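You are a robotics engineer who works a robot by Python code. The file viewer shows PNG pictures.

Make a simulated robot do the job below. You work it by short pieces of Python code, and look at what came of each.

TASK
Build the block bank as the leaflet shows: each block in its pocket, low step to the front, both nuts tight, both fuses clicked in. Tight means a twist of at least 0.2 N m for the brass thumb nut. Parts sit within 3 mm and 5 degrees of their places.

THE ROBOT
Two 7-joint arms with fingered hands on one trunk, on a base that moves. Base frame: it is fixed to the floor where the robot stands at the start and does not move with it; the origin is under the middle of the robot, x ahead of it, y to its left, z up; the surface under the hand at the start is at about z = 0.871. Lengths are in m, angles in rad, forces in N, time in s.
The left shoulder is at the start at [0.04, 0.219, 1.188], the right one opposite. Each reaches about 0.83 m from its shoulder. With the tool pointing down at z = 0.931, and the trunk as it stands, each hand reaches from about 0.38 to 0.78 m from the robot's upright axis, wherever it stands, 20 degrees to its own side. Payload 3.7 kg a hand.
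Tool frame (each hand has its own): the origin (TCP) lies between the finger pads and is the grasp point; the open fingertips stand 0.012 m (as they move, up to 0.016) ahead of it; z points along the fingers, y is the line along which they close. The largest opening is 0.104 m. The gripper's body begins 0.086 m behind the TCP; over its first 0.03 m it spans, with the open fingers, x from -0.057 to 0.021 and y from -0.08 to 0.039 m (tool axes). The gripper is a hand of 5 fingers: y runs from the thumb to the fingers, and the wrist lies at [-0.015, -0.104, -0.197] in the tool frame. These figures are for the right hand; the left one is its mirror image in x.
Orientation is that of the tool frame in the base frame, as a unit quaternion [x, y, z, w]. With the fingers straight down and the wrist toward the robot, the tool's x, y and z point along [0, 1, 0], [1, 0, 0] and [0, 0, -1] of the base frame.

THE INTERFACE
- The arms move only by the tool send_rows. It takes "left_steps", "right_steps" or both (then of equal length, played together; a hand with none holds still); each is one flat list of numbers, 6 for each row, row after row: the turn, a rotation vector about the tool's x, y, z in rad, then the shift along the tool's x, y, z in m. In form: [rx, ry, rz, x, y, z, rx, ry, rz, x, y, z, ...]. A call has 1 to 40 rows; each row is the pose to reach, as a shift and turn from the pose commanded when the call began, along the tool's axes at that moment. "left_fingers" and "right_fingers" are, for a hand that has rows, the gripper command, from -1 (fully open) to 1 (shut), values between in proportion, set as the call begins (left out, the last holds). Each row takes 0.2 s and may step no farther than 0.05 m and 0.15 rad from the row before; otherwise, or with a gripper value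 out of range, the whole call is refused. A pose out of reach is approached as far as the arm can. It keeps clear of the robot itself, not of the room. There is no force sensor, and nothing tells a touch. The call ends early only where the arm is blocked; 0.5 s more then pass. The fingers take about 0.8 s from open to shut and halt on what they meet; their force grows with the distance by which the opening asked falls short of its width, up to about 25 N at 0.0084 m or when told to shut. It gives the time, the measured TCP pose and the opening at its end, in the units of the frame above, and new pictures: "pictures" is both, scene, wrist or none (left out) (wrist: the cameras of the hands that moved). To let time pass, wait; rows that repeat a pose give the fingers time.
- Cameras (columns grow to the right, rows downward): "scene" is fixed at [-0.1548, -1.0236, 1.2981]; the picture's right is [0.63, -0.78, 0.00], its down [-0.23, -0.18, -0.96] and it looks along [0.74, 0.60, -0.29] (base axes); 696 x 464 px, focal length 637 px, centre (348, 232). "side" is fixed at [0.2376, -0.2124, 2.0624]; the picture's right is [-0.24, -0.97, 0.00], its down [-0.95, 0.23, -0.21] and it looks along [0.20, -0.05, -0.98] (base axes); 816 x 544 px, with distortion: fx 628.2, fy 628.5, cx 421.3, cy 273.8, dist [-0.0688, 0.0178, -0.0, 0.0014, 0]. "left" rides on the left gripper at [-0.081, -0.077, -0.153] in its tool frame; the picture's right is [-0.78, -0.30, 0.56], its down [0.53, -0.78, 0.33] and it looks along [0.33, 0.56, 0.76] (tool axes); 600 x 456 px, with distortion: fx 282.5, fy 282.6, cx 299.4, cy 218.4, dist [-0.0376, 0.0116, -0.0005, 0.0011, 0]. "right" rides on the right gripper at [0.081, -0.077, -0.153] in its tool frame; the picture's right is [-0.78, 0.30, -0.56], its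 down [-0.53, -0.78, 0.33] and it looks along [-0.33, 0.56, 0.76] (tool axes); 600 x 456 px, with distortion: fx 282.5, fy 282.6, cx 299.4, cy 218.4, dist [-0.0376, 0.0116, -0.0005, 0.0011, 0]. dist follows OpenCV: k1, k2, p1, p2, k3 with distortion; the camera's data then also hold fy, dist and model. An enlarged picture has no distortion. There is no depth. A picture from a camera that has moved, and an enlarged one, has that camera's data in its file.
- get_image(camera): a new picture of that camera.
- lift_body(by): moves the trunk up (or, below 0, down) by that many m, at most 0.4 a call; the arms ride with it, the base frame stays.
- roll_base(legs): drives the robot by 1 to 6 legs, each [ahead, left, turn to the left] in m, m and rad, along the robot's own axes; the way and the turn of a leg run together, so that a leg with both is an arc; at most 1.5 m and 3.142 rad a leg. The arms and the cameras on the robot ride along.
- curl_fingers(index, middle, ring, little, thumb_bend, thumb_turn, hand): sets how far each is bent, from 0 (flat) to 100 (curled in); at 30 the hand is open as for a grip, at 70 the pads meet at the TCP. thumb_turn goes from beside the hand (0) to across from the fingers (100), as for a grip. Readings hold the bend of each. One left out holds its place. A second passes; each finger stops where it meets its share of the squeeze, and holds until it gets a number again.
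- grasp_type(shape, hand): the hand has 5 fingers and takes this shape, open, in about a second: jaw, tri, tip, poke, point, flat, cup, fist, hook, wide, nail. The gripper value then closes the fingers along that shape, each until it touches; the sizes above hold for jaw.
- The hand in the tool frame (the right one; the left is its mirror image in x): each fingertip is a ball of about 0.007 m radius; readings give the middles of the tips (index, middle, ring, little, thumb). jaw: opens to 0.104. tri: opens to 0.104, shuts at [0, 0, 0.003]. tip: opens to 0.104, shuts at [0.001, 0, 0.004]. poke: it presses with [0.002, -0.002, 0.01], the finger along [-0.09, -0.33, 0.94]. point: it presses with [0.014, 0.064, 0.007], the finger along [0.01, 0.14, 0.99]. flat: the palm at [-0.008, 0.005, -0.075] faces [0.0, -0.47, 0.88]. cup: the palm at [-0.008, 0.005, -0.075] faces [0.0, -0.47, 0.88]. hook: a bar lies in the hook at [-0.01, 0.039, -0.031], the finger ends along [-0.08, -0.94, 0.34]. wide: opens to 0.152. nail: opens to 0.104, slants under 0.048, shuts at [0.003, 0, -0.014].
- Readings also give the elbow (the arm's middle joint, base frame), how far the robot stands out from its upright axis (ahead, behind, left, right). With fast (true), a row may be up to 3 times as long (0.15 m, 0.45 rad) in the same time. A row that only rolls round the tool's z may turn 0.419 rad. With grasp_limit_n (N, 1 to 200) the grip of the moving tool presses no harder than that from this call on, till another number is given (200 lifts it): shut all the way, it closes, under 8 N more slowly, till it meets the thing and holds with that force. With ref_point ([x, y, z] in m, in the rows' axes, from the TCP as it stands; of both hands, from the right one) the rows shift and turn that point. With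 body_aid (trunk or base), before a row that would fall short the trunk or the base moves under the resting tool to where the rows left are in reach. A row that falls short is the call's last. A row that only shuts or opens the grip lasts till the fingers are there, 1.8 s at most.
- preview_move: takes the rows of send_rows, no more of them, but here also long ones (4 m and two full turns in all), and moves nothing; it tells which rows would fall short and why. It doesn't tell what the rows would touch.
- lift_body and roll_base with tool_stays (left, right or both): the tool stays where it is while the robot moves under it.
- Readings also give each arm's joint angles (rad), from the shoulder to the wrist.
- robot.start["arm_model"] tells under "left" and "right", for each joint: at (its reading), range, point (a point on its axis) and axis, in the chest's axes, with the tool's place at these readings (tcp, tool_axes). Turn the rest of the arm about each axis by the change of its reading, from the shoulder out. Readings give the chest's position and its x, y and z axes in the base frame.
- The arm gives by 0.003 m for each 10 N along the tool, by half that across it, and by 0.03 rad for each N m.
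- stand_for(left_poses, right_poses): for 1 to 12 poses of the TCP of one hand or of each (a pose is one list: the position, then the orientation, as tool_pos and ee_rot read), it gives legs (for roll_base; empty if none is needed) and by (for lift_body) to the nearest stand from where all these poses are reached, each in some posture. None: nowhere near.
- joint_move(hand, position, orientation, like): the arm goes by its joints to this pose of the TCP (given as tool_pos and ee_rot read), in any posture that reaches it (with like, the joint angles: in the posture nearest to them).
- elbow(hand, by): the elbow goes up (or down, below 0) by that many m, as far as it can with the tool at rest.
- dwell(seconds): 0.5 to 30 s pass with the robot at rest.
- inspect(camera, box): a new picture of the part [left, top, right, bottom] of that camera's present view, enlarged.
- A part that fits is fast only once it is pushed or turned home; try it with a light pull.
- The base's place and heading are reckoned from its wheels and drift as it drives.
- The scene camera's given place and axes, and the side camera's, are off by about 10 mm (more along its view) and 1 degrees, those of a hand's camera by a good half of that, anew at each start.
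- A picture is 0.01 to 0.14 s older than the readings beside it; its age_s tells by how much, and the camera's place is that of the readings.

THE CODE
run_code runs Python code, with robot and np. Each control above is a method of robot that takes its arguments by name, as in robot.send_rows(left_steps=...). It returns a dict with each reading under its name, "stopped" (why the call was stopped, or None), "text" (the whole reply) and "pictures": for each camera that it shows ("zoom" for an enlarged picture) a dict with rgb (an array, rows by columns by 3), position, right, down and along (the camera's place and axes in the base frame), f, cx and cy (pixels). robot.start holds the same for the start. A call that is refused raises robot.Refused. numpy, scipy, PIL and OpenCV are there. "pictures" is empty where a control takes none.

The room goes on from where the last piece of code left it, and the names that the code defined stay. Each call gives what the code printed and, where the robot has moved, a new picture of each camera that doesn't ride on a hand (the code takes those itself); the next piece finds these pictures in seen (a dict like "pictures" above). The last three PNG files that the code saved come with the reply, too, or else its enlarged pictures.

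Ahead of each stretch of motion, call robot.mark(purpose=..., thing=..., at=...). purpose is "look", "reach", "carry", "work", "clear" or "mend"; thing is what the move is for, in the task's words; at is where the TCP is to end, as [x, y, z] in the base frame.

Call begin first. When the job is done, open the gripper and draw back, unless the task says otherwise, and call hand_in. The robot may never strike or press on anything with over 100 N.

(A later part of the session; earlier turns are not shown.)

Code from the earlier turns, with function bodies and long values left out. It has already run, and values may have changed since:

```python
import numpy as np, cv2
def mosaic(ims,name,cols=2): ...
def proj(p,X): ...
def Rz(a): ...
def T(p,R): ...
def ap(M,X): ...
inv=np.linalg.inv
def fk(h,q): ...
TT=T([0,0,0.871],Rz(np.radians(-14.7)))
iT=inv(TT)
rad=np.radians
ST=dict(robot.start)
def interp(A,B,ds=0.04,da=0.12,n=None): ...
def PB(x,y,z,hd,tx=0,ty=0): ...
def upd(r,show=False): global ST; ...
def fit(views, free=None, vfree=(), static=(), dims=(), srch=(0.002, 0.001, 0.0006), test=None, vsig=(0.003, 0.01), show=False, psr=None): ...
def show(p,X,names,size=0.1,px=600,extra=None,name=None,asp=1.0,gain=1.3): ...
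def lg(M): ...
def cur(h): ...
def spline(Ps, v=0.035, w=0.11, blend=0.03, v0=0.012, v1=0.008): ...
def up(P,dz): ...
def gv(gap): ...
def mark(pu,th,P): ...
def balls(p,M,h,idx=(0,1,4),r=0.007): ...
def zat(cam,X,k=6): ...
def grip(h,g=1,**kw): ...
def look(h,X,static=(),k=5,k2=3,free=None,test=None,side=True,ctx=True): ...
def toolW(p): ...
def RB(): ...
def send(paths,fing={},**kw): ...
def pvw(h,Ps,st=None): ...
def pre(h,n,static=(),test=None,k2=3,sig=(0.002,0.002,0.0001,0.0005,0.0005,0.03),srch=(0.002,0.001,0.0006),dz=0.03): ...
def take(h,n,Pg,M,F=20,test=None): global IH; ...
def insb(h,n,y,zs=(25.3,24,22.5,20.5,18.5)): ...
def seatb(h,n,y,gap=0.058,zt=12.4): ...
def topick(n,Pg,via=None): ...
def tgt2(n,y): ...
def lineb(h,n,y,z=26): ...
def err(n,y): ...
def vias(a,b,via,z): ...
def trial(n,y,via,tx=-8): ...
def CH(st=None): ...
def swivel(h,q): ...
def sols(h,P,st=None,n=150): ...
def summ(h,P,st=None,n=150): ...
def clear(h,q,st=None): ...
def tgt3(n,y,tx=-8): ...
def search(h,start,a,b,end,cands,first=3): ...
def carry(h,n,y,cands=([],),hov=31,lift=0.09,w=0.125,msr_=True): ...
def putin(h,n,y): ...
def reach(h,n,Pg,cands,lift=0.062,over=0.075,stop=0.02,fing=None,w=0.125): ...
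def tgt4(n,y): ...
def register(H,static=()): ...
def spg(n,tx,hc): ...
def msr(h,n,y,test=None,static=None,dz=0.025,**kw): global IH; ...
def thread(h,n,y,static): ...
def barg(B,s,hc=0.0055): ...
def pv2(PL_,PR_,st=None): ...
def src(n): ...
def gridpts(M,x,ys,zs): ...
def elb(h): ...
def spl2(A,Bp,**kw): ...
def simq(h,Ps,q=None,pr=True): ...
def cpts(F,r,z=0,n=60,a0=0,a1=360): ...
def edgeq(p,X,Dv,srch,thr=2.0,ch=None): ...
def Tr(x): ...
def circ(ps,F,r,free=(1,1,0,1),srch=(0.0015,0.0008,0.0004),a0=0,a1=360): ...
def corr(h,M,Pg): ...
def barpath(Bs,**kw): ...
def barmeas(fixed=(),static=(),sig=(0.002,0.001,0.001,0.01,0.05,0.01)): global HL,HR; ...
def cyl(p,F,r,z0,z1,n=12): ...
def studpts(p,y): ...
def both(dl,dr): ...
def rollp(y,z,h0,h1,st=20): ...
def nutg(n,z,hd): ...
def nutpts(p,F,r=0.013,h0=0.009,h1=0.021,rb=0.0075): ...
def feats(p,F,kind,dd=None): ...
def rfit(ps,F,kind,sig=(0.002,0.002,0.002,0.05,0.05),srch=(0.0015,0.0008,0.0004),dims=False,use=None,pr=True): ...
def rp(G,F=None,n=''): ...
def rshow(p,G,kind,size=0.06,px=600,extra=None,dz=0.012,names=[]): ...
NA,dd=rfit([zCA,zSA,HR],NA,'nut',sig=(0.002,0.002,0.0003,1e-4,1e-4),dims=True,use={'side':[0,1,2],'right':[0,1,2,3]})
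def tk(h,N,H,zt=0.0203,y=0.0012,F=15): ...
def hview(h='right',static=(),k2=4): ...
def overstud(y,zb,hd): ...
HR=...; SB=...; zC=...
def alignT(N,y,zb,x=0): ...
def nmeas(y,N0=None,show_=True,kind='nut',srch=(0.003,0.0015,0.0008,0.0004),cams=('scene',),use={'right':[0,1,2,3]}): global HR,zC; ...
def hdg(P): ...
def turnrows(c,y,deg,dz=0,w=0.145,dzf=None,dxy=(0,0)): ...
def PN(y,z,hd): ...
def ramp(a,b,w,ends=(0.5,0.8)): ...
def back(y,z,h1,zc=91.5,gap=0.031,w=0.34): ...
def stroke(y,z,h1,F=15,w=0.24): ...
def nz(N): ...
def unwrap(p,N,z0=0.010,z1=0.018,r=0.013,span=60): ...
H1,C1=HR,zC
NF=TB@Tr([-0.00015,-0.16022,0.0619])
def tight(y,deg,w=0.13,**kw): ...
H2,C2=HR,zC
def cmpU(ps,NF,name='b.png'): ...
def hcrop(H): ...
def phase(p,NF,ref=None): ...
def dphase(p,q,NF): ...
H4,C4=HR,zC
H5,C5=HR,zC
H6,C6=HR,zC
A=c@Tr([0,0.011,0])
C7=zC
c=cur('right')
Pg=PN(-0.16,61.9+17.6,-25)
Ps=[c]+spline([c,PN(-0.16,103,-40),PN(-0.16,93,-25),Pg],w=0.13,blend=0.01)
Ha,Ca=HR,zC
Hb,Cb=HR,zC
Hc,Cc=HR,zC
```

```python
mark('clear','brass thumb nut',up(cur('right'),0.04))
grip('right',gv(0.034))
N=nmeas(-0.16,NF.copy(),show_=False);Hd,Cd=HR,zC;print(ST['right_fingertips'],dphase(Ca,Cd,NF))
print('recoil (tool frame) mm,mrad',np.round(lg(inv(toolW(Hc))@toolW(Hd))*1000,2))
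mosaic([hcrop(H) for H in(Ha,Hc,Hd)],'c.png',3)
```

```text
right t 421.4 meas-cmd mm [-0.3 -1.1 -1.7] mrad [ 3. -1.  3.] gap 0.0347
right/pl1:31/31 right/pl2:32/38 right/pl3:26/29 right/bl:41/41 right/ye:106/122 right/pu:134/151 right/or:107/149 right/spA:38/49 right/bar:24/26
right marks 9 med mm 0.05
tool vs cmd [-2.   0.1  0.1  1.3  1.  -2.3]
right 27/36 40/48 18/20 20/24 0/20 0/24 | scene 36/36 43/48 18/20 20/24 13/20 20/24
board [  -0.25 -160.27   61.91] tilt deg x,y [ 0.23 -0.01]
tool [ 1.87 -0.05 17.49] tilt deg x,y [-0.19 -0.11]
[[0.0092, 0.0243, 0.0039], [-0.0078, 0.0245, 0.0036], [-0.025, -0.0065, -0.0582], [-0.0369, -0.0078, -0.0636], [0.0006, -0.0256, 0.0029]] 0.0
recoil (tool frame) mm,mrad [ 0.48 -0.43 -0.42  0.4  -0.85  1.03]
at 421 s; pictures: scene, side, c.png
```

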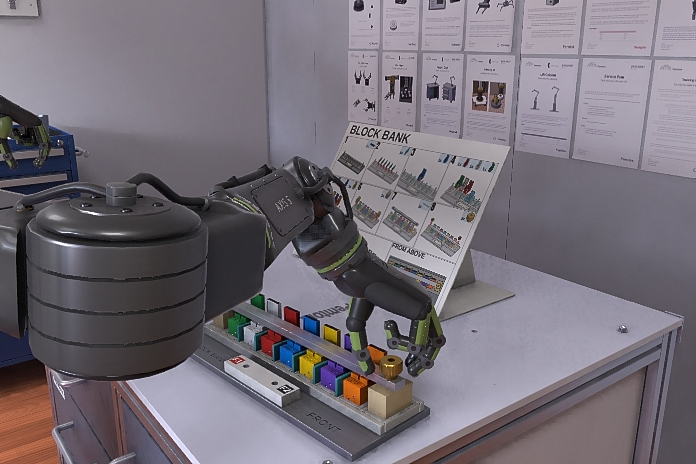

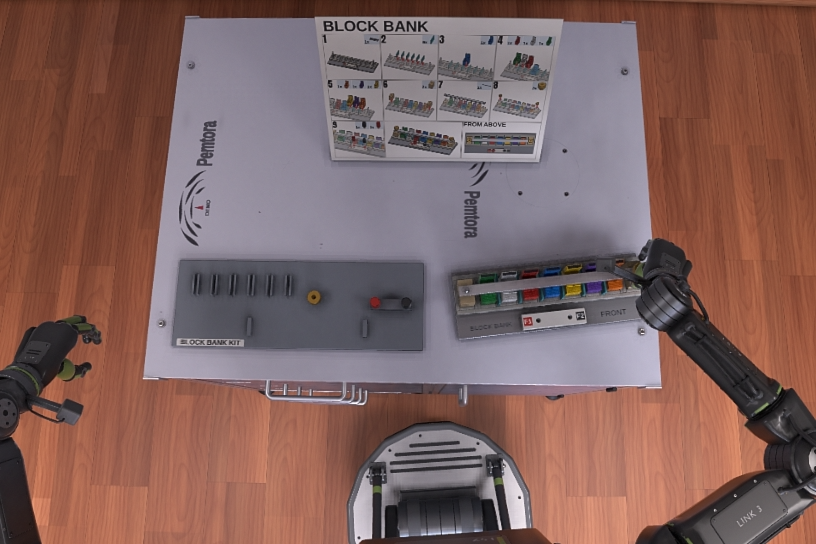

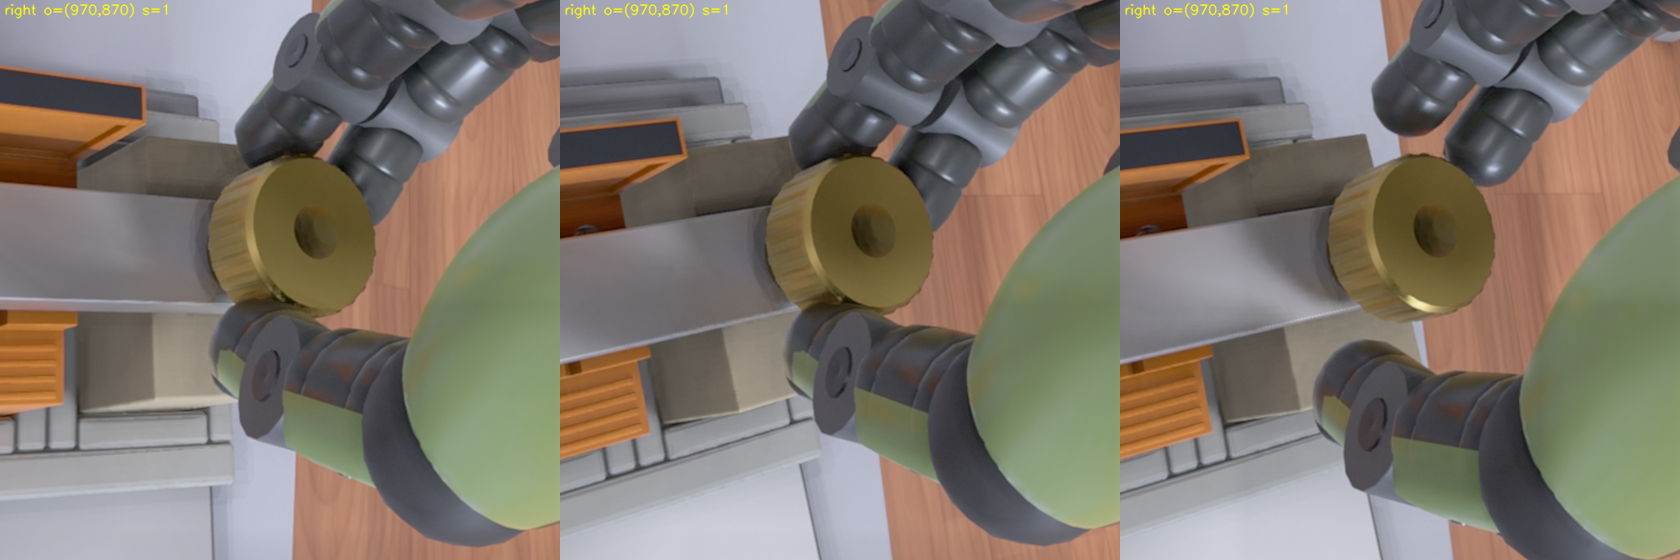

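```python
q=np.array(ST['right_joint angles']);p,R,P,A=fk('right',q)
for i in range(7): 
    a=R.T@A[i];pt=R.T@(P[i]-p);print(i+1,np.round(a,2),np.round(pt,3),'lever',np.round(np.cross(a,-pt),3))
J=np.array([np.r_[np.cross(R.T@A[i],-(R.T@(P[i]-p))),R.T@A[i]] for i in range(7)]).T
print(robot.start.keys())
print(robot.start['text'][-1500:])
```

```text
1 [-0.83  0.56 -0.  ] [-0.07  -0.523 -0.238] lever [ 0.135  0.197 -0.472]
2 [-0.1  -0.14  0.99] [-0.127 -0.485 -0.238] lever [-0.511  0.149 -0.03 ]
3 [-0.56  0.83  0.06] [-0.18  -0.406 -0.232] lever [ 0.167  0.141 -0.376]
4 [ 0.03  0.1  -0.99] [-0.288 -0.211 -0.217] lever [ 0.231 -0.293 -0.021]
5 [0.95 0.3  0.06] [-0.204 -0.164 -0.209] lever [ 0.053 -0.187  0.095]
6 [-0.21  0.78 -0.59] [-0.015 -0.104 -0.197] lever [ 0.216  0.032 -0.034]
7 [-0.   0.6  0.8] [-0.015 -0.071 -0.153] lever [ 0.035  0.012 -0.009]
dict_keys(['stopped', 'text', 't', 'left_tool_pos', 'left_ee_rot', 'left_finger_gap', 'left_shape', 'left_bend', 'left_fingertips', 'left_joint angles', 'left_elbow', 'right_tool_pos', 'right_ee_rot', 'right_finger_gap', 'right_shape', 'right_bend', 'right_fingertips', 'right_joint angles', 'right_elbow', 'trunk travel left (down, up)', 'robot x, y, heading', 'stands out', 'chest position', 'chest axes', 'pictures', 'arm_model'])
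t: 0.0
left_tool_pos: [0.5753, 0.055, 0.9807]
left_ee_rot: [0.707, 0.707, -0.001, -0.001]
left_finger_gap: 0.1036
left_shape: jaw
left_bend: [30.0, 30.0, 30.0, 30.0, 30.0, 97.0]
left_fingertips: [[-0.0053, 0.0579, 0.0026], [0.011, 0.0584, 0.0038], [0.0279, 0.0613, 0.0002], [0.043, 0.0564, -0.0183], [0.0001, -0.0588, 0.0013]]
left_joint angles: [1.002, 0.213, -0.78, 1.606, 0.4, -1.71, 0.778]
left_elbow: [0.3123, 0.2702, 1.0315]
right_tool_pos: [0.3355, -0.3684, 1.1822]
right_ee_rot: [0.707, 0.708, 0.0, -0.002]
right_finger_gap: 0.1035
right_shape: jaw
right_bend: [30.0, 30.0, 30.0, 30.0, 30.0, 97.0]
right_fingertips: [[0.006, 0.0579, 0.0031], [-0.0102, 0.0593, 0.0043], [-0.0272, 0.0593, -0.0006], [-0.0426, 0.0567, -0.0189], [-0.0004, -0.0587, 0.0022]]
right_joint angles: [0.808, 1.587, -0.023, 2.199, 1.665, -1.674, 0.632]
right_elbow: [0.0526, -0.5371, 1.2058]
trunk travel left (down, up): [-0.425, 0.046]
robot x, y, heading: [0.0039, 0.0013, 0.003]
stands out: [0.651, 0.326, 0.342, 0.605]
chest position: [0.0018, -0.0028, 1.1883]
chest axes: [[1.0, 0.0, -0.0017], [0.0, 1.0, 0.0017], [0.0017, -0.0017, 1.0]]
at 421 s; pictures: none, as the robot has not moved
```

```python
mark('work','brass thumb nut',cur('right')@Tr([0.004,0,0]))
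grip('right',1,grasp_limit_n=20)
P0=hview(static=SB);L0=look('left',None);fit([L0],vfree=[L0],srch=(0.004,0.002,0.001),show=True)
c=cur('right');send({'right':[c@Tr([0.002,0,0]),c@Tr([0.004,0,0])]})
N=nmeas(-0.16,NF.copy(),show_=False);P1=HR;print(ST['right_fingertips'],dphase(Ca,zC,NF))
L1=look('left',None);fit([L1],vfree=[L1],srch=(0.004,0.002,0.001),show=True)
print('P0->P1',np.round(lg(inv(toolW(P0))@toolW(P1))*1000,2),'left',np.round(lg(inv(toolW(L0))@toolW(L1))*1000,2))
mosaic([hcrop(H) for H in(P0,P1)],'c.png',3)
```

```text
right t 422.9 meas-cmd mm [-0.5 -1.2 -1.9] mrad [ 1. -2. -1.] gap 0.0178
right/pl1:30/31 right/pl2:32/38 right/pl3:25/29 right/bl:38/39 right/ye:105/123 right/pu:135/152 right/or:110/151 right/spA:35/46 right/bar:23/26
right marks 9 med mm 0.06
tool vs cmd [-2.1  0.1  0.4  1.4  0.8 -1.5]

left marks 21 med mm 0.03
right t 423.7 meas-cmd mm [-2.1 -3.9 -0.2] mrad [-3.  1. -3.] gap 0.0161
right/pl1:30/30 right/pl2:31/37 right/pl3:27/30 right/bl:43/44 right/ye:108/125 right/pu:137/154 right/or:109/150 right/spA:35/47 right/bar:23/27
right marks 9 med mm 0.06
tool vs cmd [-4.9  0.7  0.3  1.3 -0.8  2. ]
right 33/36 45/48 9/20 14/24 0/20 0/24 | scene 36/36 48/48 5/20 18/24 11/20 20/24
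board [  -0.2  -160.22   61.72] tilt deg x,y [ 0.18 -0.13]
tool [ 0.87 -0.62 17.48] tilt deg x,y [ 0.04 -0.15]
[[0.0084, 0.0137, 0.0047], [-0.0104, 0.0141, 0.003], [-0.0253, -0.0051, -0.0655], [-0.0372, -0.0057, -0.0701], [-0.0002, -0.0181, 0.0033]] 0.0

left marks 21 med mm 0.05
P0->P1 [ 1.28  0.59 -0.05 -0.1  -1.53  3.5 ] left [-0.91  0.06 -0.52 -0.18  0.87  0.24]
at 424 s; pictures: scene, side, c.png
```

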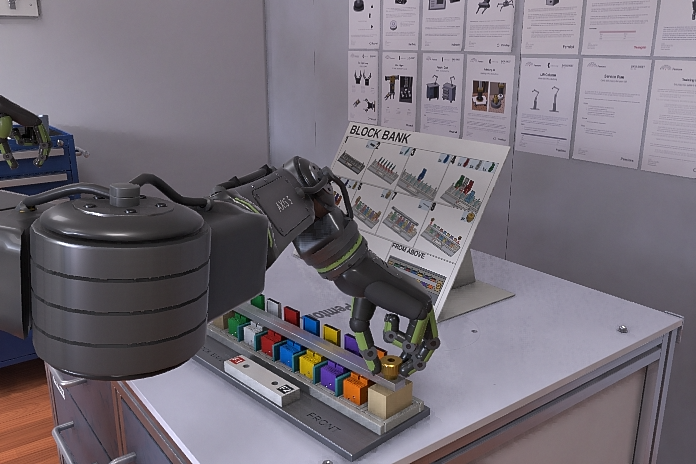

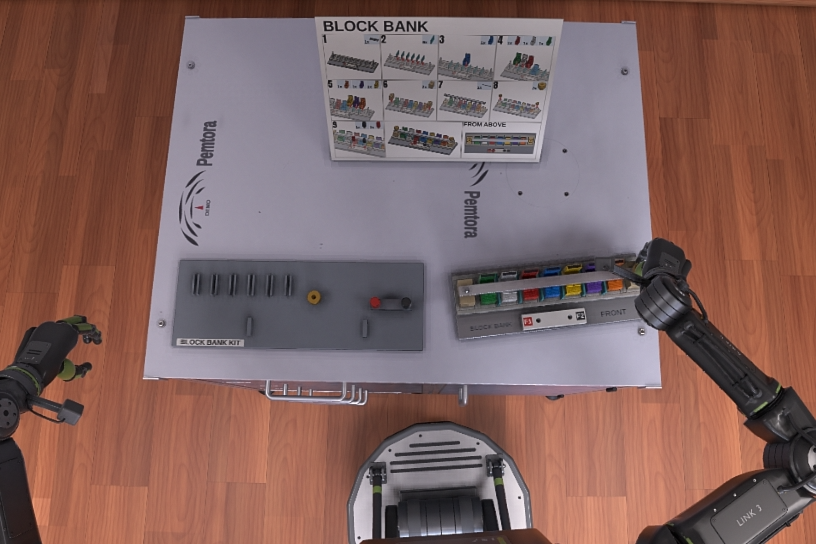

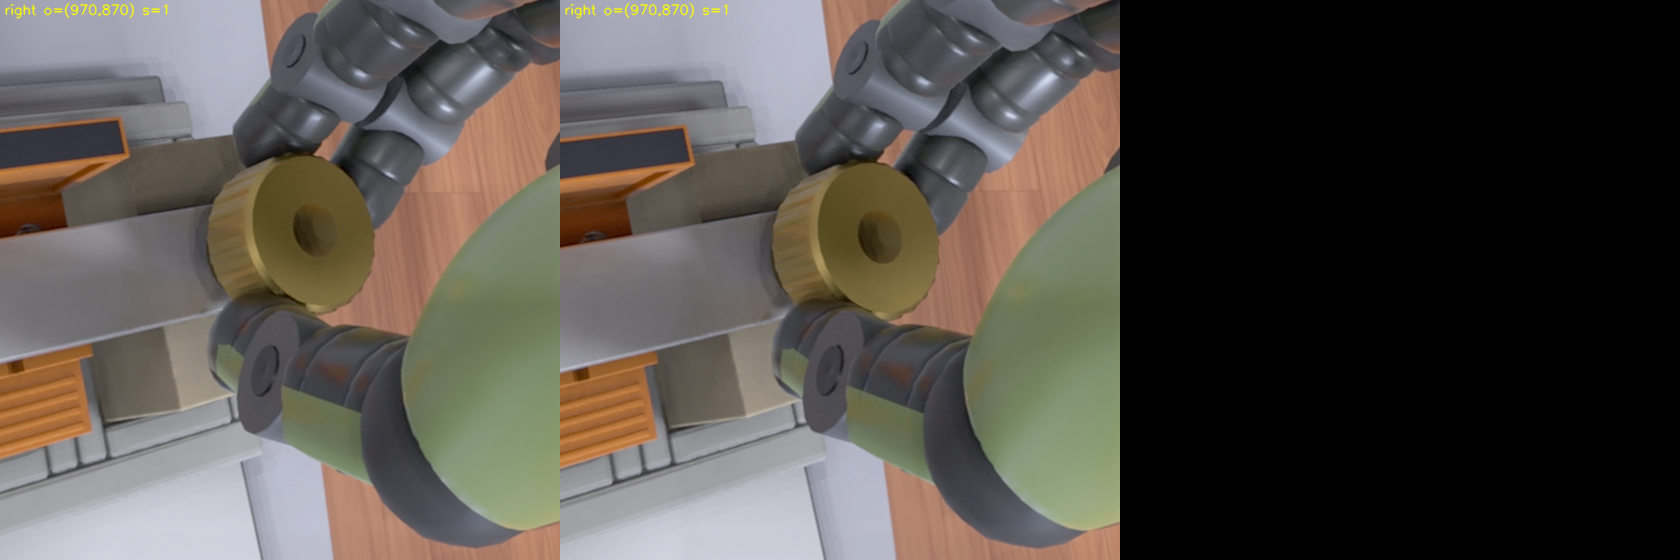

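```python
def tipshift(Pa,Pb):
    out=[];M=toolW(Pa)
    for X in([0.0115,0.021,-0.003],[-0.007,0.021,-0.003],[0.004,-0.022,-0.002]):
        u=proj(Pa,ap(M,X))[0];r=34;u0=np.round(u).astype(int)
        def g(P):
            a=cv2.cvtColor(P['rgb'],cv2.COLOR_RGB2GRAY).astype(np.float32);a=np.log(cv2.GaussianBlur(a,(0,0),1.2)+15);return a-cv2.GaussianBlur(a,(0,0),6)
        a,b=g(Pa),g(Pb);t=a[u0[1]-r:u0[1]+r,u0[0]-r:u0[0]+r];w=b[u0[1]-r-28:u0[1]+r+28,u0[0]-r-28:u0[0]+r+28]
        c=cv2.matchTemplate(cv2.resize(w,None,fx=4,fy=4,interpolation=cv2.INTER_CUBIC),cv2.resize(t,None,fx=4,fy=4,interpolation=cv2.INTER_CUBIC),cv2.TM_CCOEFF_NORMED);_,mx,_,l=cv2.minMaxLoc(c);d=np.array(l)/4-28
        Jm=np.array([(proj(Pa,ap(M,np.array(X)+e))[0]-u) for e in([0.001,0,0],[0,0.001,0])]).T
        out.append(np.r_[np.linalg.solve(Jm,d),mx])
    return np.round(out,2).tolist()
for nm,a,b in(('P0-P1',P0,P1),('Ha-Hb',Ha,Hb),('Ha-Hc',Ha,Hc),('P0-Hc',P0,Hc),('H1-H2',H1,H2),('H1-H4',H1,H4),('H1-H5',H1,H5),('Ha-P0',Ha,P0),('H1-Ha',H1,Ha)): print(nm,tipshift(a,b))
M=toolW(P0);show(P0,ap(M,[0,0,0]),[],0.08,px=700,extra=ap(M,np.array([[0.0115,0.021,-0.003],[-0.007,0.021,-0.003],[0.004,-0.022,-0.002]])),name='a.png',gain=1.8);
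```

```text
P0-P1 [[-0.86, -1.01, 0.98], [-1.07, -0.61, 0.98], [-0.81, 0.14, 0.87]]
Ha-Hb [[0.34, -0.11, 0.94], [0.17, 0.16, 0.97], [-1.28, 0.64, 0.94]]
Ha-Hc [[0.7, -1.38, 0.87], [-0.16, -1.04, 0.85], [-1.92, 1.1, 0.85]]
P0-Hc [[0.37, -1.07, 0.97], [0.33, -0.77, 0.98], [-2.32, 0.57, 0.85]]
H1-H2 [[-2.83, 0.04, 0.51], [0.41, 0.01, 0.53], [-0.54, -0.15, 0.73]]
H1-H4 [[-0.46, -0.22, 0.57], [0.2, 0.09, 0.49], [-0.54, -0.03, 0.72]]
H1-H5 [[-0.32, -0.88, 0.4], [-1.38, 1.14, 0.4], [-2.22, 0.08, 0.56]]
Ha-P0 [[0.28, -0.28, 0.82], [-0.48, -0.23, 0.86], [0.44, 0.64, 0.95]]
H1-Ha [[-2.41, 0.13, 0.45], [0.3, -1.58, 0.49], [0.11, -2.06, 0.6]]
at 424 s; pictures: a.png
```

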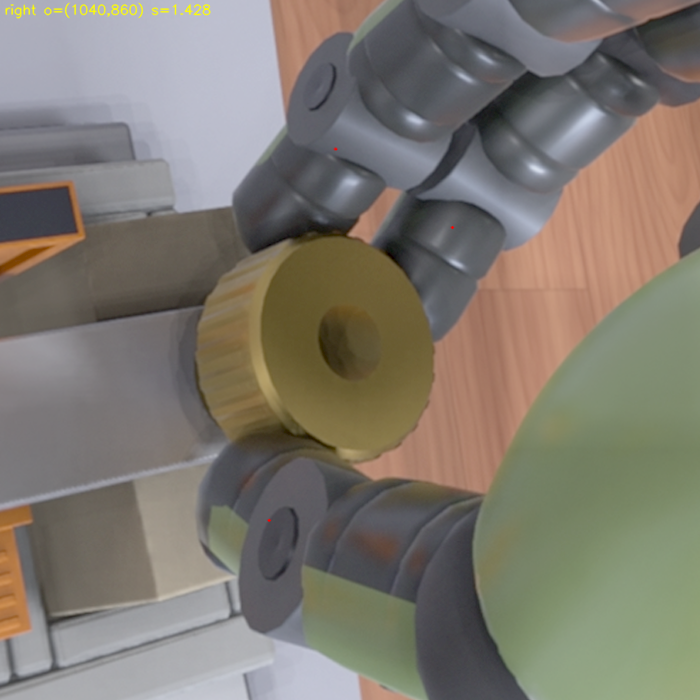

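```python
c=cur('right')@Tr([-0.0027,0,0])
mark('work','brass thumb nut',up(c,-0.009))
send({'right':[c,up(c,-0.002),up(c,-0.0045),up(c,-0.007),up(c,-0.009)]},{'right':1},grasp_limit_n=10)
N=nmeas(-0.16,NF.copy(),show_=False);P2=HR;C8=zC;print(ST['right_fingertips'],dphase(Ca,zC,NF))
print('P1->P2',np.round(lg(inv(toolW(P1))@toolW(P2))*1000,2),tipshift(P1,P2))
X=ap(NF,[0,0,0.012])
mosaic([show(Cc,X,[],0.07,gain=1.5),show(C8,X,[],0.07,gain=1.5),hcrop(P1),hcrop(P2)],'c.png',2)
```

```text
right t 425.2 meas-cmd mm [ 0.4 -3.8  6. ] mrad [ -4. -10.  -1.] gap 0.0178
right/pl1:32/32 right/pl2:34/41 right/pl3:25/30 right/bl:35/35 right/ye:104/125 right/pu:135/152 right/or:105/151 right/spA:35/46 right/bar:23/27
right marks 9 med mm 0.06
tool vs cmd [-2.9  0.8 -6.9 -6.9  5.1  1.4]
right 35/36 42/48 10/20 15/24 0/20 0/24 | scene 36/36 48/48 5/20 20/24 13/20 20/24
board [  -0.17 -160.26   61.73] tilt deg x,y [ 0.1  -0.08]
tool [ 1.48 -0.84 15.71] tilt deg x,y [-0.29 -0.53]
[[0.0087, 0.0145, 0.0045], [-0.0089, 0.0147, 0.003], [-0.0245, -0.0041, -0.0656], [-0.037, -0.0053, -0.0694], [0.0007, -0.0182, 0.0032]] 0.25
P1->P2 [-0.72  0.15  1.76 -8.2   5.91 -0.66] [[0.21, 0.44, 0.99], [1.01, 0.59, 0.8], [0.54, -0.7, 0.97]]
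at 425 s; pictures: scene, side, c.png
```

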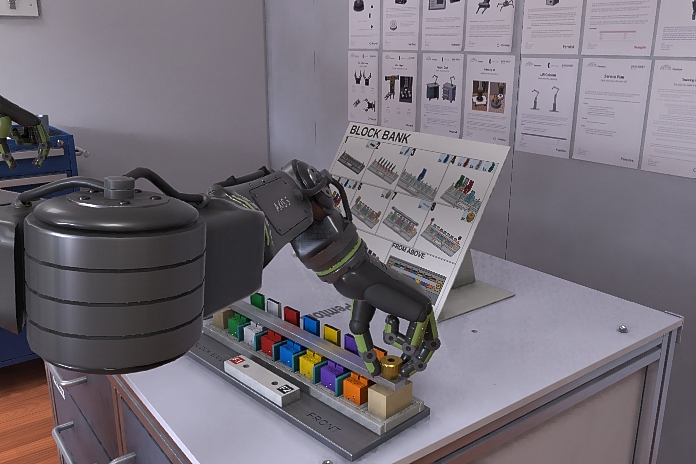

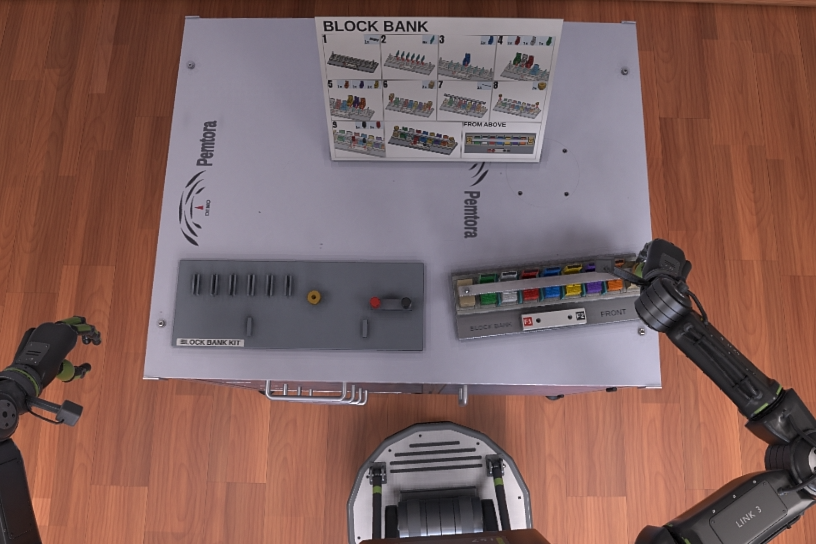

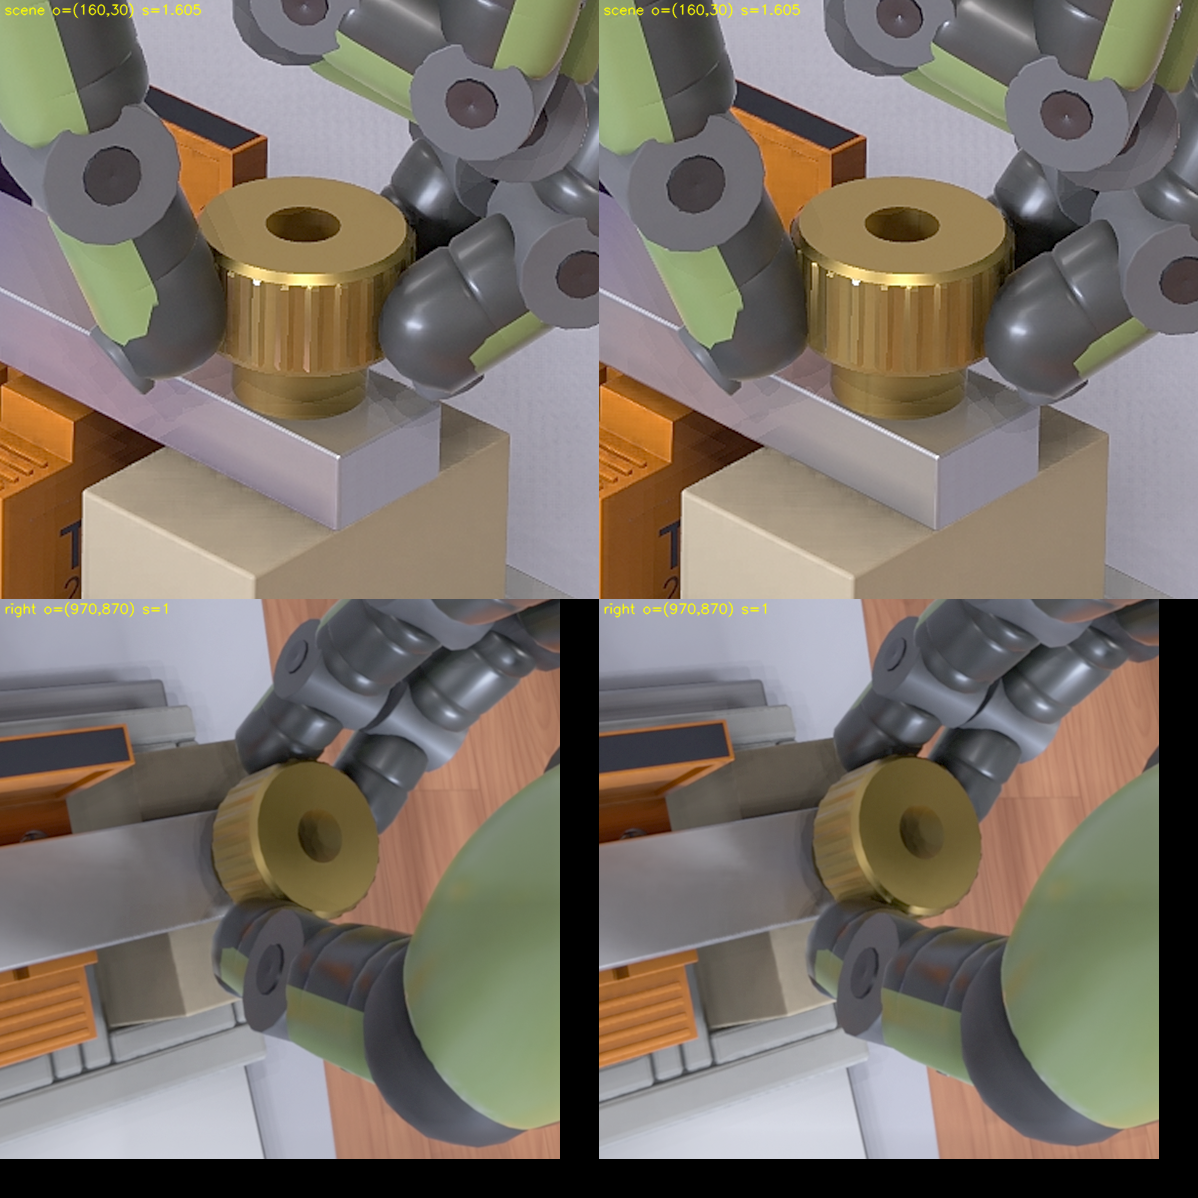

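```python
upd(robot.dwell(2.0))
N=nmeas(-0.16,NF.copy(),show_=False);P3=HR;C9=zC;print(ST['right_fingertips'],dphase(Ca,zC,NF))
print('P2->P3',np.round(lg(inv(toolW(P2))@toolW(P3))*1000,2),tipshift(P2,P3))
def flow(Pa,Pb,c=(1330,1100),w=1000,h=800):
    def g(P):
        a=cv2.cvtColor(P['rgb'],cv2.COLOR_RGB2GRAY)[c[1]-h//2:c[1]+h//2,c[0]-w//2:c[0]+w//2].astype(np.float32);a=np.log(cv2.GaussianBlur(a,(0,0),1.0)+15);return np.clip(128+250*(a-cv2.GaussianBlur(a,(0,0),8)),0,255).astype(np.uint8)
    a,b=g(Pa),g(Pb);return np.dstack([a,b,b])
mosaic([flow(P0,P1),flow(P0,Hc)],'c.png',2)
```

```text
Traceback (most recent call last):
  File "code144", line 1, in <module>
    upd(robot.dwell(2.0))
        ~~~~~~~~~~~^^^^^
TypeError: Robot.__getattr__.<locals>.call() takes 0 positional arguments but 1 was given
at 425 s; pictures: none, as the robot has not moved
```

```python
upd(robot.dwell(seconds=1.5))
N=nmeas(-0.16,NF.copy(),show_=False);P3=HR;C9=zC;print(ST['right_fingertips'],dphase(Ca,zC,NF))
print('P2->P3',np.round(lg(inv(toolW(P2))@toolW(P3))*1000,2),tipshift(P2,P3))
def flow(Pa,Pb,c=(1380,1050),w=900,h=800):
    def g(P):
        a=cv2.cvtColor(P['rgb'],cv2.COLOR_RGB2GRAY)[c[1]-h//2:c[1]+h//2,c[0]-w//2:c[0]+w//2].astype(np.float32);a=np.log(cv2.GaussianBlur(a,(0,0),1.0)+15);return np.clip(128+250*(a-cv2.GaussianBlur(a,(0,0),8)),0,255).astype(np.uint8)
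    a,b=g(Pa),g(Pb);return np.dstack([a,b,b])
mosaic([flow(P0,P1),flow(P0,Hc)],'c.png',2)
```

```text
right/pl1:31/32 right/pl2:33/38 right/pl3:28/32 right/bl:35/35 right/ye:102/125 right/pu:135/152 right/or:107/150 right/spA:34/47 right/bar:23/27
right marks 9 med mm 0.06
tool vs cmd [-2.9  0.8 -7.  -6.5  5.2  1.4]
right 32/36 43/48 7/20 16/24 0/20 0/24 | scene 36/36 48/48 4/20 17/24 15/20 20/24
board [  -0.18 -160.25   61.74] tilt deg x,y [ 0.12 -0.1 ]
tool [ 1.49 -0.84 15.72] tilt deg x,y [-0.29 -0.53]
[[0.0087, 0.0145, 0.0045], [-0.0089, 0.0147, 0.003], [-0.0245, -0.0041, -0.0656], [-0.037, -0.0053, -0.0694], [0.0007, -0.0182, 0.0032]] 0.25
P2->P3 [-0.01 -0.01 -0.02  0.39  0.07 -0.  ] [[-0.0, -0.0, 1.0], [-0.03, 0.07, 1.0], [-0.0, -0.0, 1.0]]
at 427 s; pictures: scene, side, c.png
```

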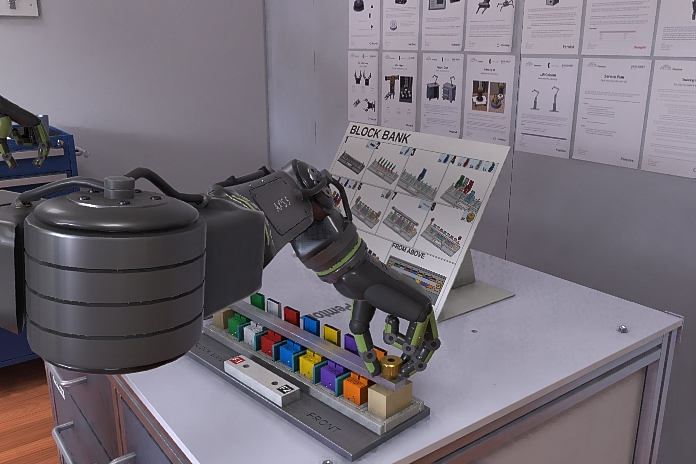

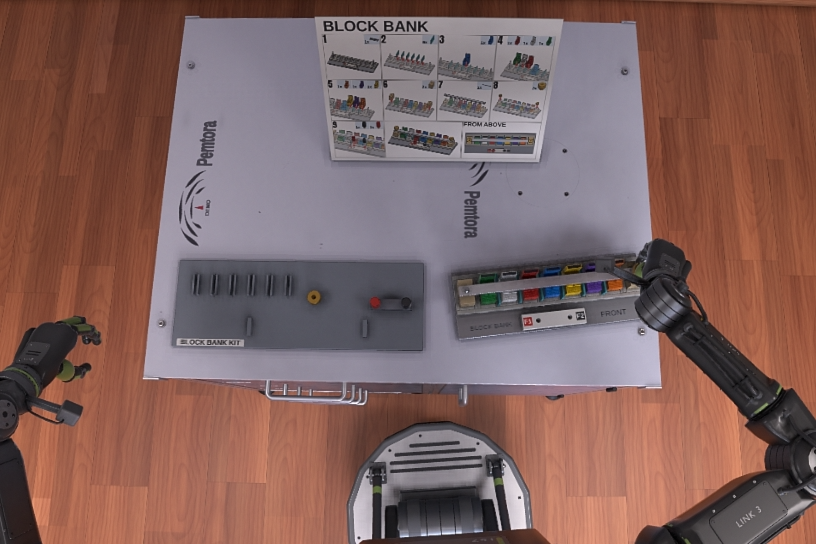

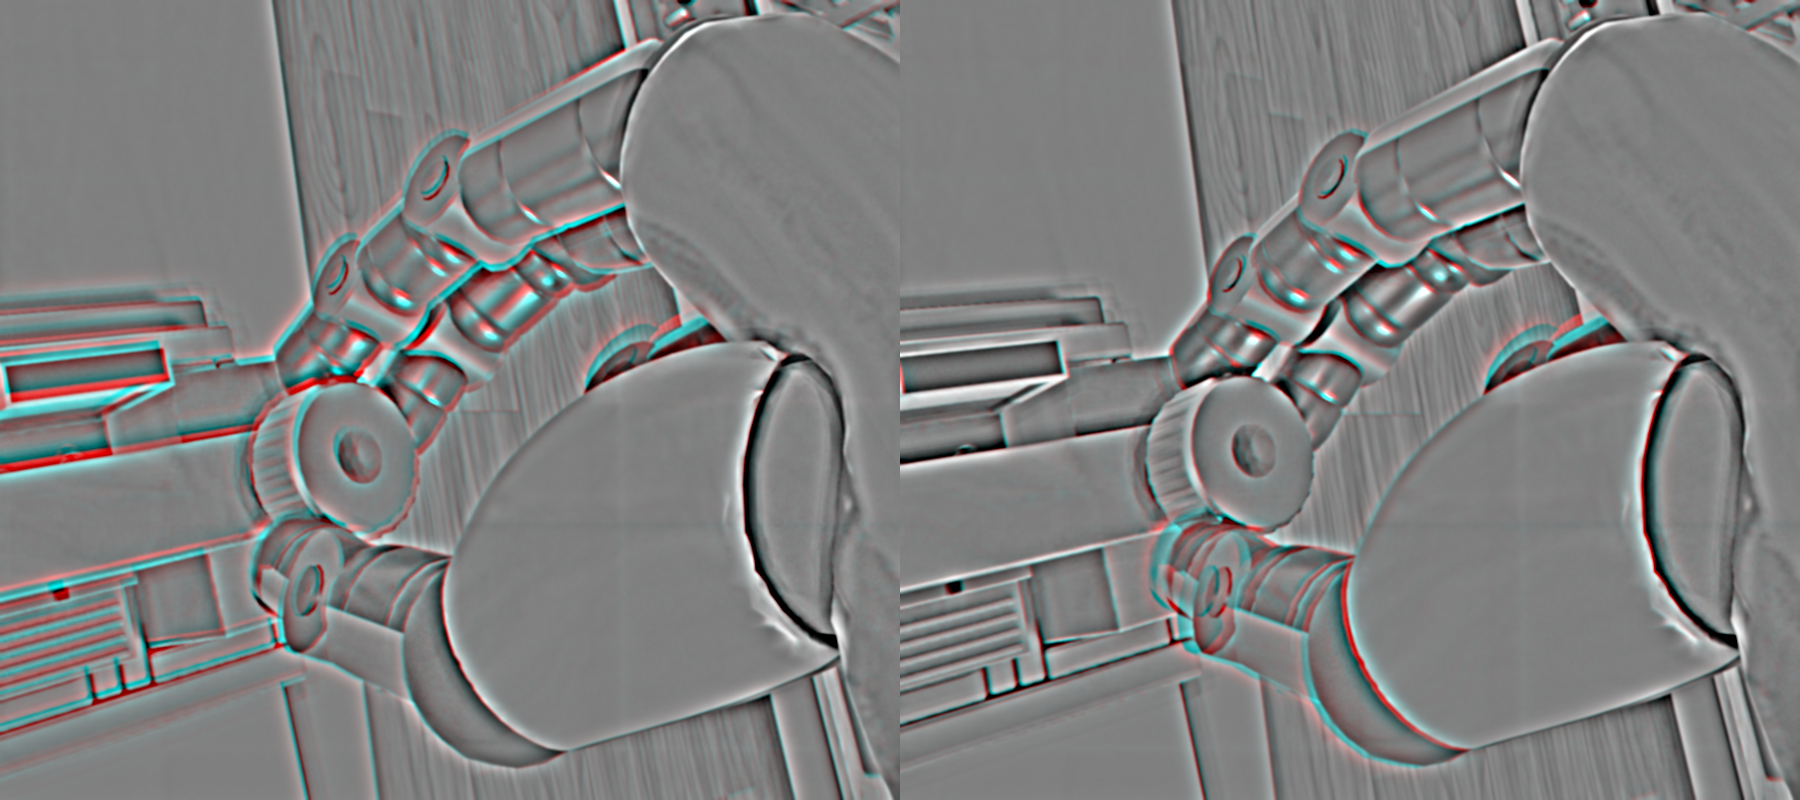

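```python
L2=look('left',None);fit([L2],vfree=[L2],srch=(0.004,0.002,0.001),show=True)
def basemove(La,Lb,H):
    D=toolW(Lb)@inv(toolW(La));M=toolW(H);return np.round(lg(inv(M)@D@M)*1000,2)
print('base part lateral test',basemove(L0,L1,P0),'push test',basemove(L0,L2,P0))
c=up(cur('right'),0.0072)
def tw(c,deg,dx): return c@T([dx/1000,0,0],Rz(rad(deg)))
mark('work','brass thumb nut',tw(c,12,-4.3))
send({'right':[up(c,-0.003),c,c,tw(c,4,-1.4),tw(c,8,-2.9),tw(c,12,-4.3)]},{'right':1},grasp_limit_n=22)
N=nmeas(-0.16,NF.copy(),show_=False);P4=HR;C10=zC;print(ST['right_fingertips'],dphase(Ca,zC,NF))
L4=look('left',None);fit([L4],vfree=[L4],srch=(0.004,0.002,0.001),show=True);print('base',basemove(L0,L4,P4))
print(tipshift(P0,P4))
mosaic([flow(P0,P4),show(C10,X,[],0.07,gain=1.5,px=800)],'c.png',2)
```

```text
left marks 21 med mm 0.04
base part lateral test [-0.85  0.23  0.24  0.2   0.87  0.24] push test [-0.27 -1.02 -0.79 -1.27  0.34 -0.06]
right t 428.4 meas-cmd mm [2.  0.7 1. ] mrad [ 4. -7.  7.] gap 0.0149
right/pl1:29/30 right/pl2:29/38 right/pl3:15/21 right/bl:26/32 right/ye:76/112 right/pu:107/151 right/or:86/144 right/spA:39/50 right/bar:24/26
right marks 7 med mm 0.02
tool vs cmd [ 1.8 -0.3 -0.9 -1.3  2.5 -8.9]
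right 35/36 44/48 8/20 14/24 0/20 0/24 | scene 36/36 48/48 8/20 16/24 14/20 18/24
board [  -0.31 -160.23   61.74] tilt deg x,y [ 0.2  -0.08]
tool [ 1.03 -0.39 16.89] tilt deg x,y [-0.24 -0.27]
[[0.0078, 0.014, 0.0038], [-0.0077, 0.0151, 0.0038], [-0.025, -0.0048, -0.0663], [-0.037, -0.0053, -0.0694], [-0.0032, -0.0173, 0.0022]] 0.0

left marks 21 med mm 0.03
base [ 1.22 -0.33 -0.01 -0.18 -0.85 -0.52]
[[-0.24, -1.41, 0.9], [0.28, 0.14, 0.77], [-2.92, 0.73, 0.8]]
at 428 s; pictures: scene, side, c.png
```

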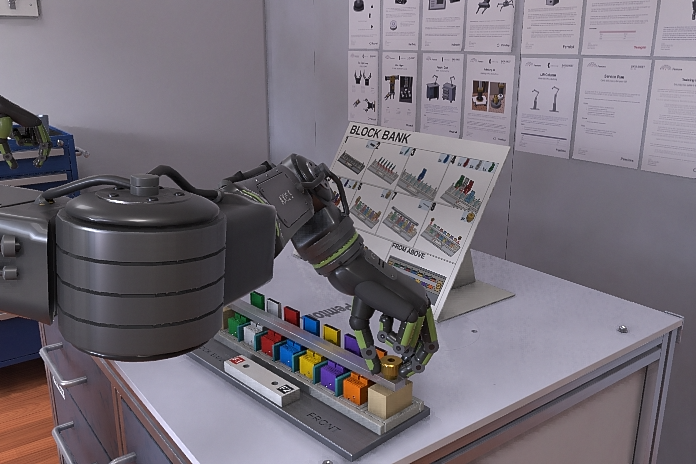

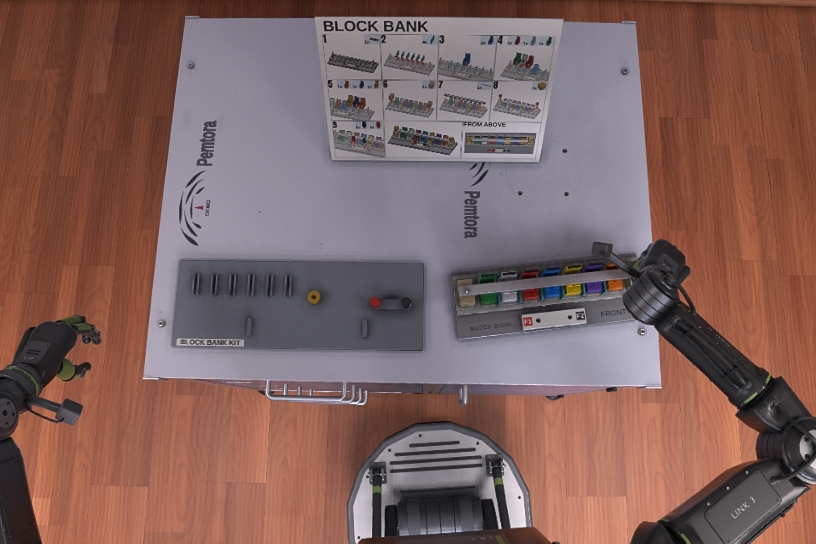

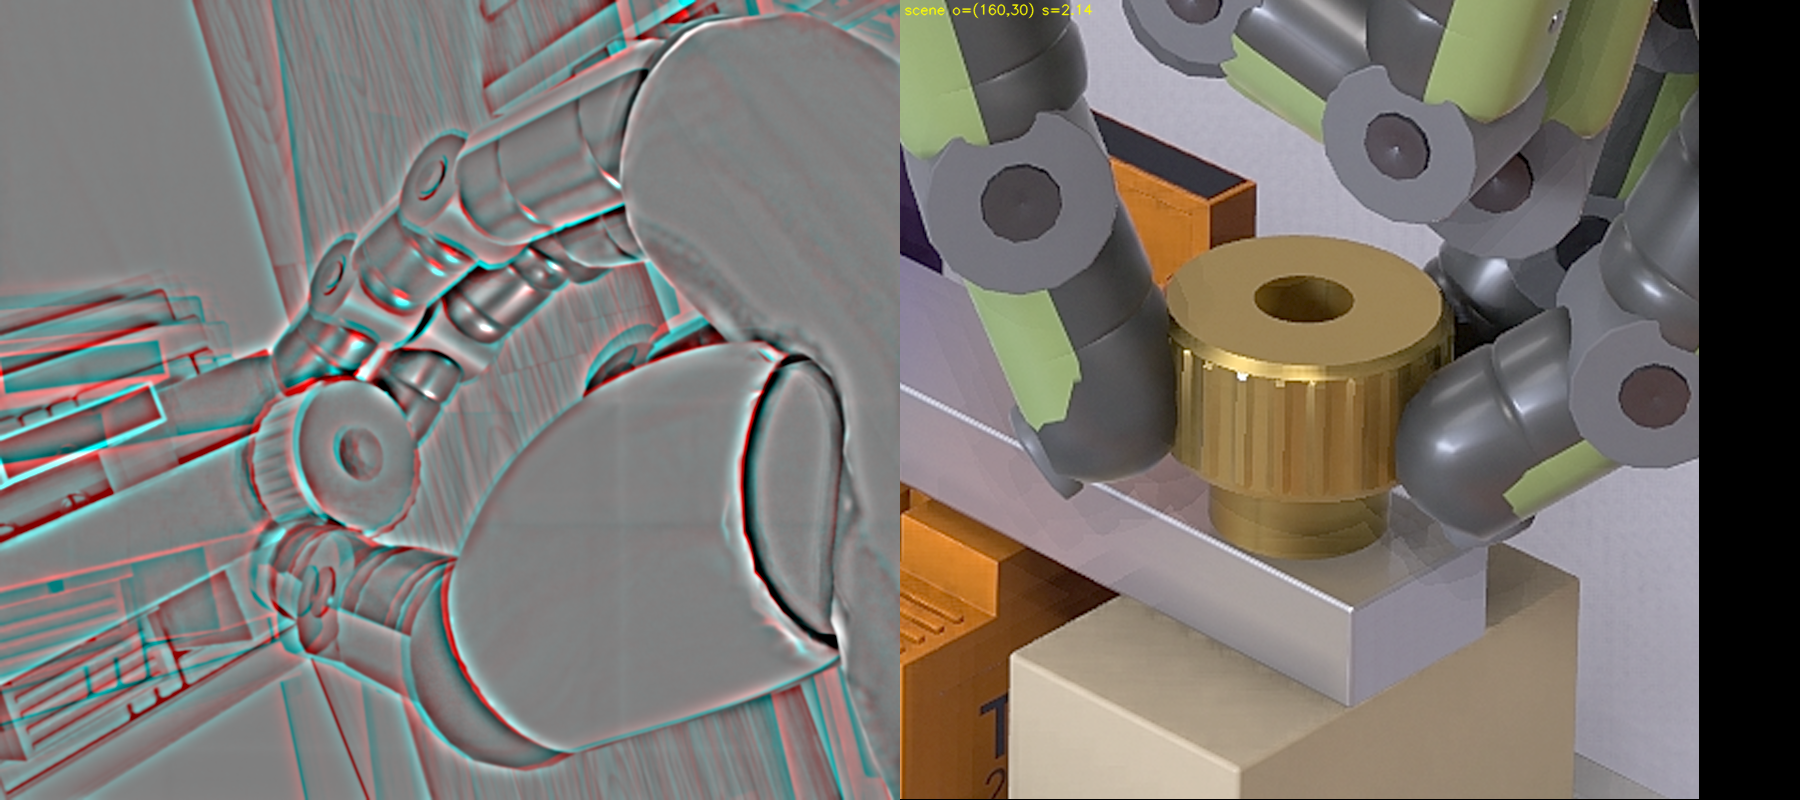

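```python
c=cur('right');c1=c@Tr([0.004,0,0])
nA=ap(iT,NA[:3,3])
Ps=[c1]+spline([c1,up(c1,0.05),nutg(nA,0.128,65),nutg(nA,0.048,65)],v=0.038,blend=0.045,v0=0.008);print(len(Ps))
pvw('right',Ps)
base=[c1,up(c1,0.05),PB(0,0,0.128,10),nutg(nA,0.128,65),nutg(nA,0.028,65),nutg(nA,0.128,65)]
for h0 in(110,125):
    for h1 in(-60,-90):
        print(h0,h1,end=' ');pvw('right',base+[PB(0,0.16,0.125,h0)]+rollp(0.16,0.085,h0,h1,15))
q=simq('right',Ps[::2]+[Ps[-1]],pr=False)[-1];q=simq('right',interp(Ps[-1],PB(0,0.16,0.1,120)),q,pr=False)[-1]
simq('right',rollp(0.16,0.085,120,-100),q);
```

```text
25
every row is in reach
110 -60 every row is in reach
110 -90 every row is in reach
125 -60 every row is in reach
125 -90 every row is in reach
[ 499. -223.   85.] [ 1.36  0.42 -1.29  1.18  1.95 -1.55 -1.38] elb [ 360. -495.  258.] wr [ 575. -297.  282.] 0.0
[ 499. -223.   85.] [ 1.33  0.54 -1.29  1.39  1.88 -1.32 -1.02] elb [ 347. -532.  254.] wr [ 545. -318.  282.] 0.0
[ 499. -223.   85.] [ 1.34  0.64 -1.33  1.58  1.73 -1.11 -0.6 ] elb [ 333. -561.  258.] wr [ 510. -328.  282.] 0.0
[ 499. -223.   85.] [ 1.37  0.7  -1.41  1.74  1.47 -0.98 -0.08] elb [ 325. -578.  268.] wr [ 473. -325.  282.] 0.0
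[ 499. -223.   85.] [ 1.4   0.71 -1.46  1.87  1.16 -1.02  0.49] elb [ 325. -580.  275.] wr [ 440. -310.  282.] 0.0
[ 499. -223.   85.] [ 1.4   0.66 -1.48  1.94  0.92 -1.21  0.97] elb [ 333. -566.  274.] wr [ 414. -284.  282.] 0.0
[ 499. -223.   85.] [ 1.4   0.57 -1.48  1.95  0.81 -1.47  1.35] elb [ 346. -539.  271.] wr [ 398. -251.  282.] 0.0
[ 499. -223.   85.] [ 1.39  0.45 -1.48  1.89  0.78 -1.72  1.67] elb [ 359. -505.  266.] wr [ 394. -214.  282.] 0.0
[ 499. -223.   85.] [ 1.38  0.33 -1.45  1.78  0.8  -1.95  1.94] elb [ 367. -469.  259.] wr [ 403. -179.  282.] 0.2
[ 499. -223.   85.] [ 1.55  0.23 -1.66  1.62  1.1  -1.95  2.33] elb [ 376. -437.  309.] wr [ 424. -149.  282.] 0.0
[ 499. -223.   85.] [ 1.64  0.13 -1.77  1.43  1.35 -1.96  2.6 ] elb [ 377. -406.  333.] wr [ 454. -127.  282.] 0.1
[ 499. -223.   85.] [ 1.68  0.05 -1.86  1.23  1.59 -1.96  2.83] elb [ 375. -380.  345.] wr [ 489. -118.  282.] 0.1
at 428 s; pictures: scene, side
```

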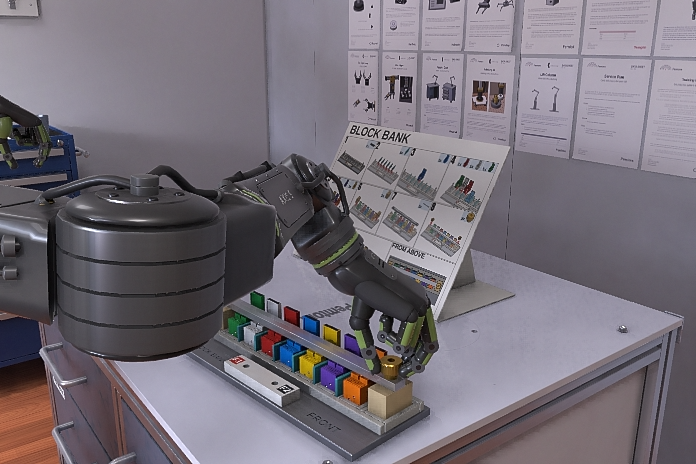

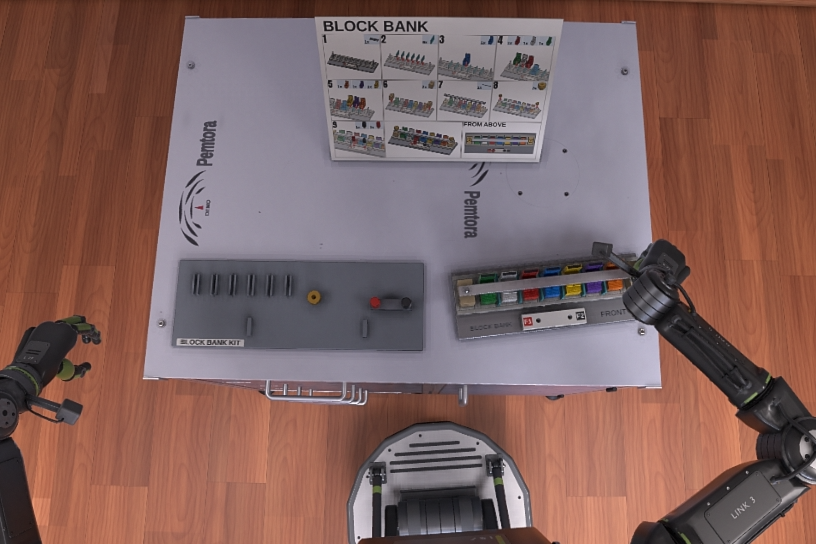

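```python
mark('clear','brass thumb nut',up(c1,0.05))
send({'right':[c]+Ps[:4]},{'right':gv(0.036)}) if False else None
mark('reach','brass thumb nut',nutg(nA,0.027,65))
send({'right':[c]+Ps},{'right':gv(0.036)})
print(elb('right'),np.round(ST['right_joint angles'],2))
HR=look('right',None,k2=4);register(HR,[])
print('tool vs cmd',np.round(lg(inv(cur('right'))@toolW(HR))*1000,1))
XA=NA[:3,3]+[0,0,0.012];zC=zat('scene',XA)
NA=rfit([HR,zC],NA,'nut',sig=(0.002,0.002,0.0003,1e-4,1e-4),use={'right':[0,1,2,3]});rp(NA,TT);rp(NA,toolW(HR))
zR=zat('scene',ap(NF,[0,0,0.008]));print('right nut phase',dphase(Ca,zR,NF))
mosaic([rshow(p,NA,'nut',0.1,extra=balls(p,toolW(HR),'right')) for p in(HR,zC)]+[rshow(zR,NF,'nut',0.07)],'a.png',3)
```

```text
right t 434.9 meas-cmd mm [-3.  -0.3  0.1] mrad [ 2. -1. -0.] gap 0.037
[ 0.353 -0.319  0.266] [ 1.42 -0.16 -1.57  1.04  1.31 -0.88  0.2 ]
coarse 19 [ 0.0143 -0.0007  0.0024] 0.565626539816094

right marks 19 med mm 0.02
stand [ 0.0024 -0.1978 -0.871 ] 5.013592528596114
tool vs cmd [ 0.9 -0.1 -0.9  0.4  0.3 -1.8]
right 36/36 39/48 18/20 22/24 0/20 0/24 | scene 17/36 32/48 11/20 17/24 16/20 24/24
 [487.55  63.92   8.07] tilt deg x,y [0. 0.]
 [-1.61  1.42 40.81] tilt deg x,y [-0.02  0.02]
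right nut phase 0.0
at 435 s; pictures: scene, side, a.png
```

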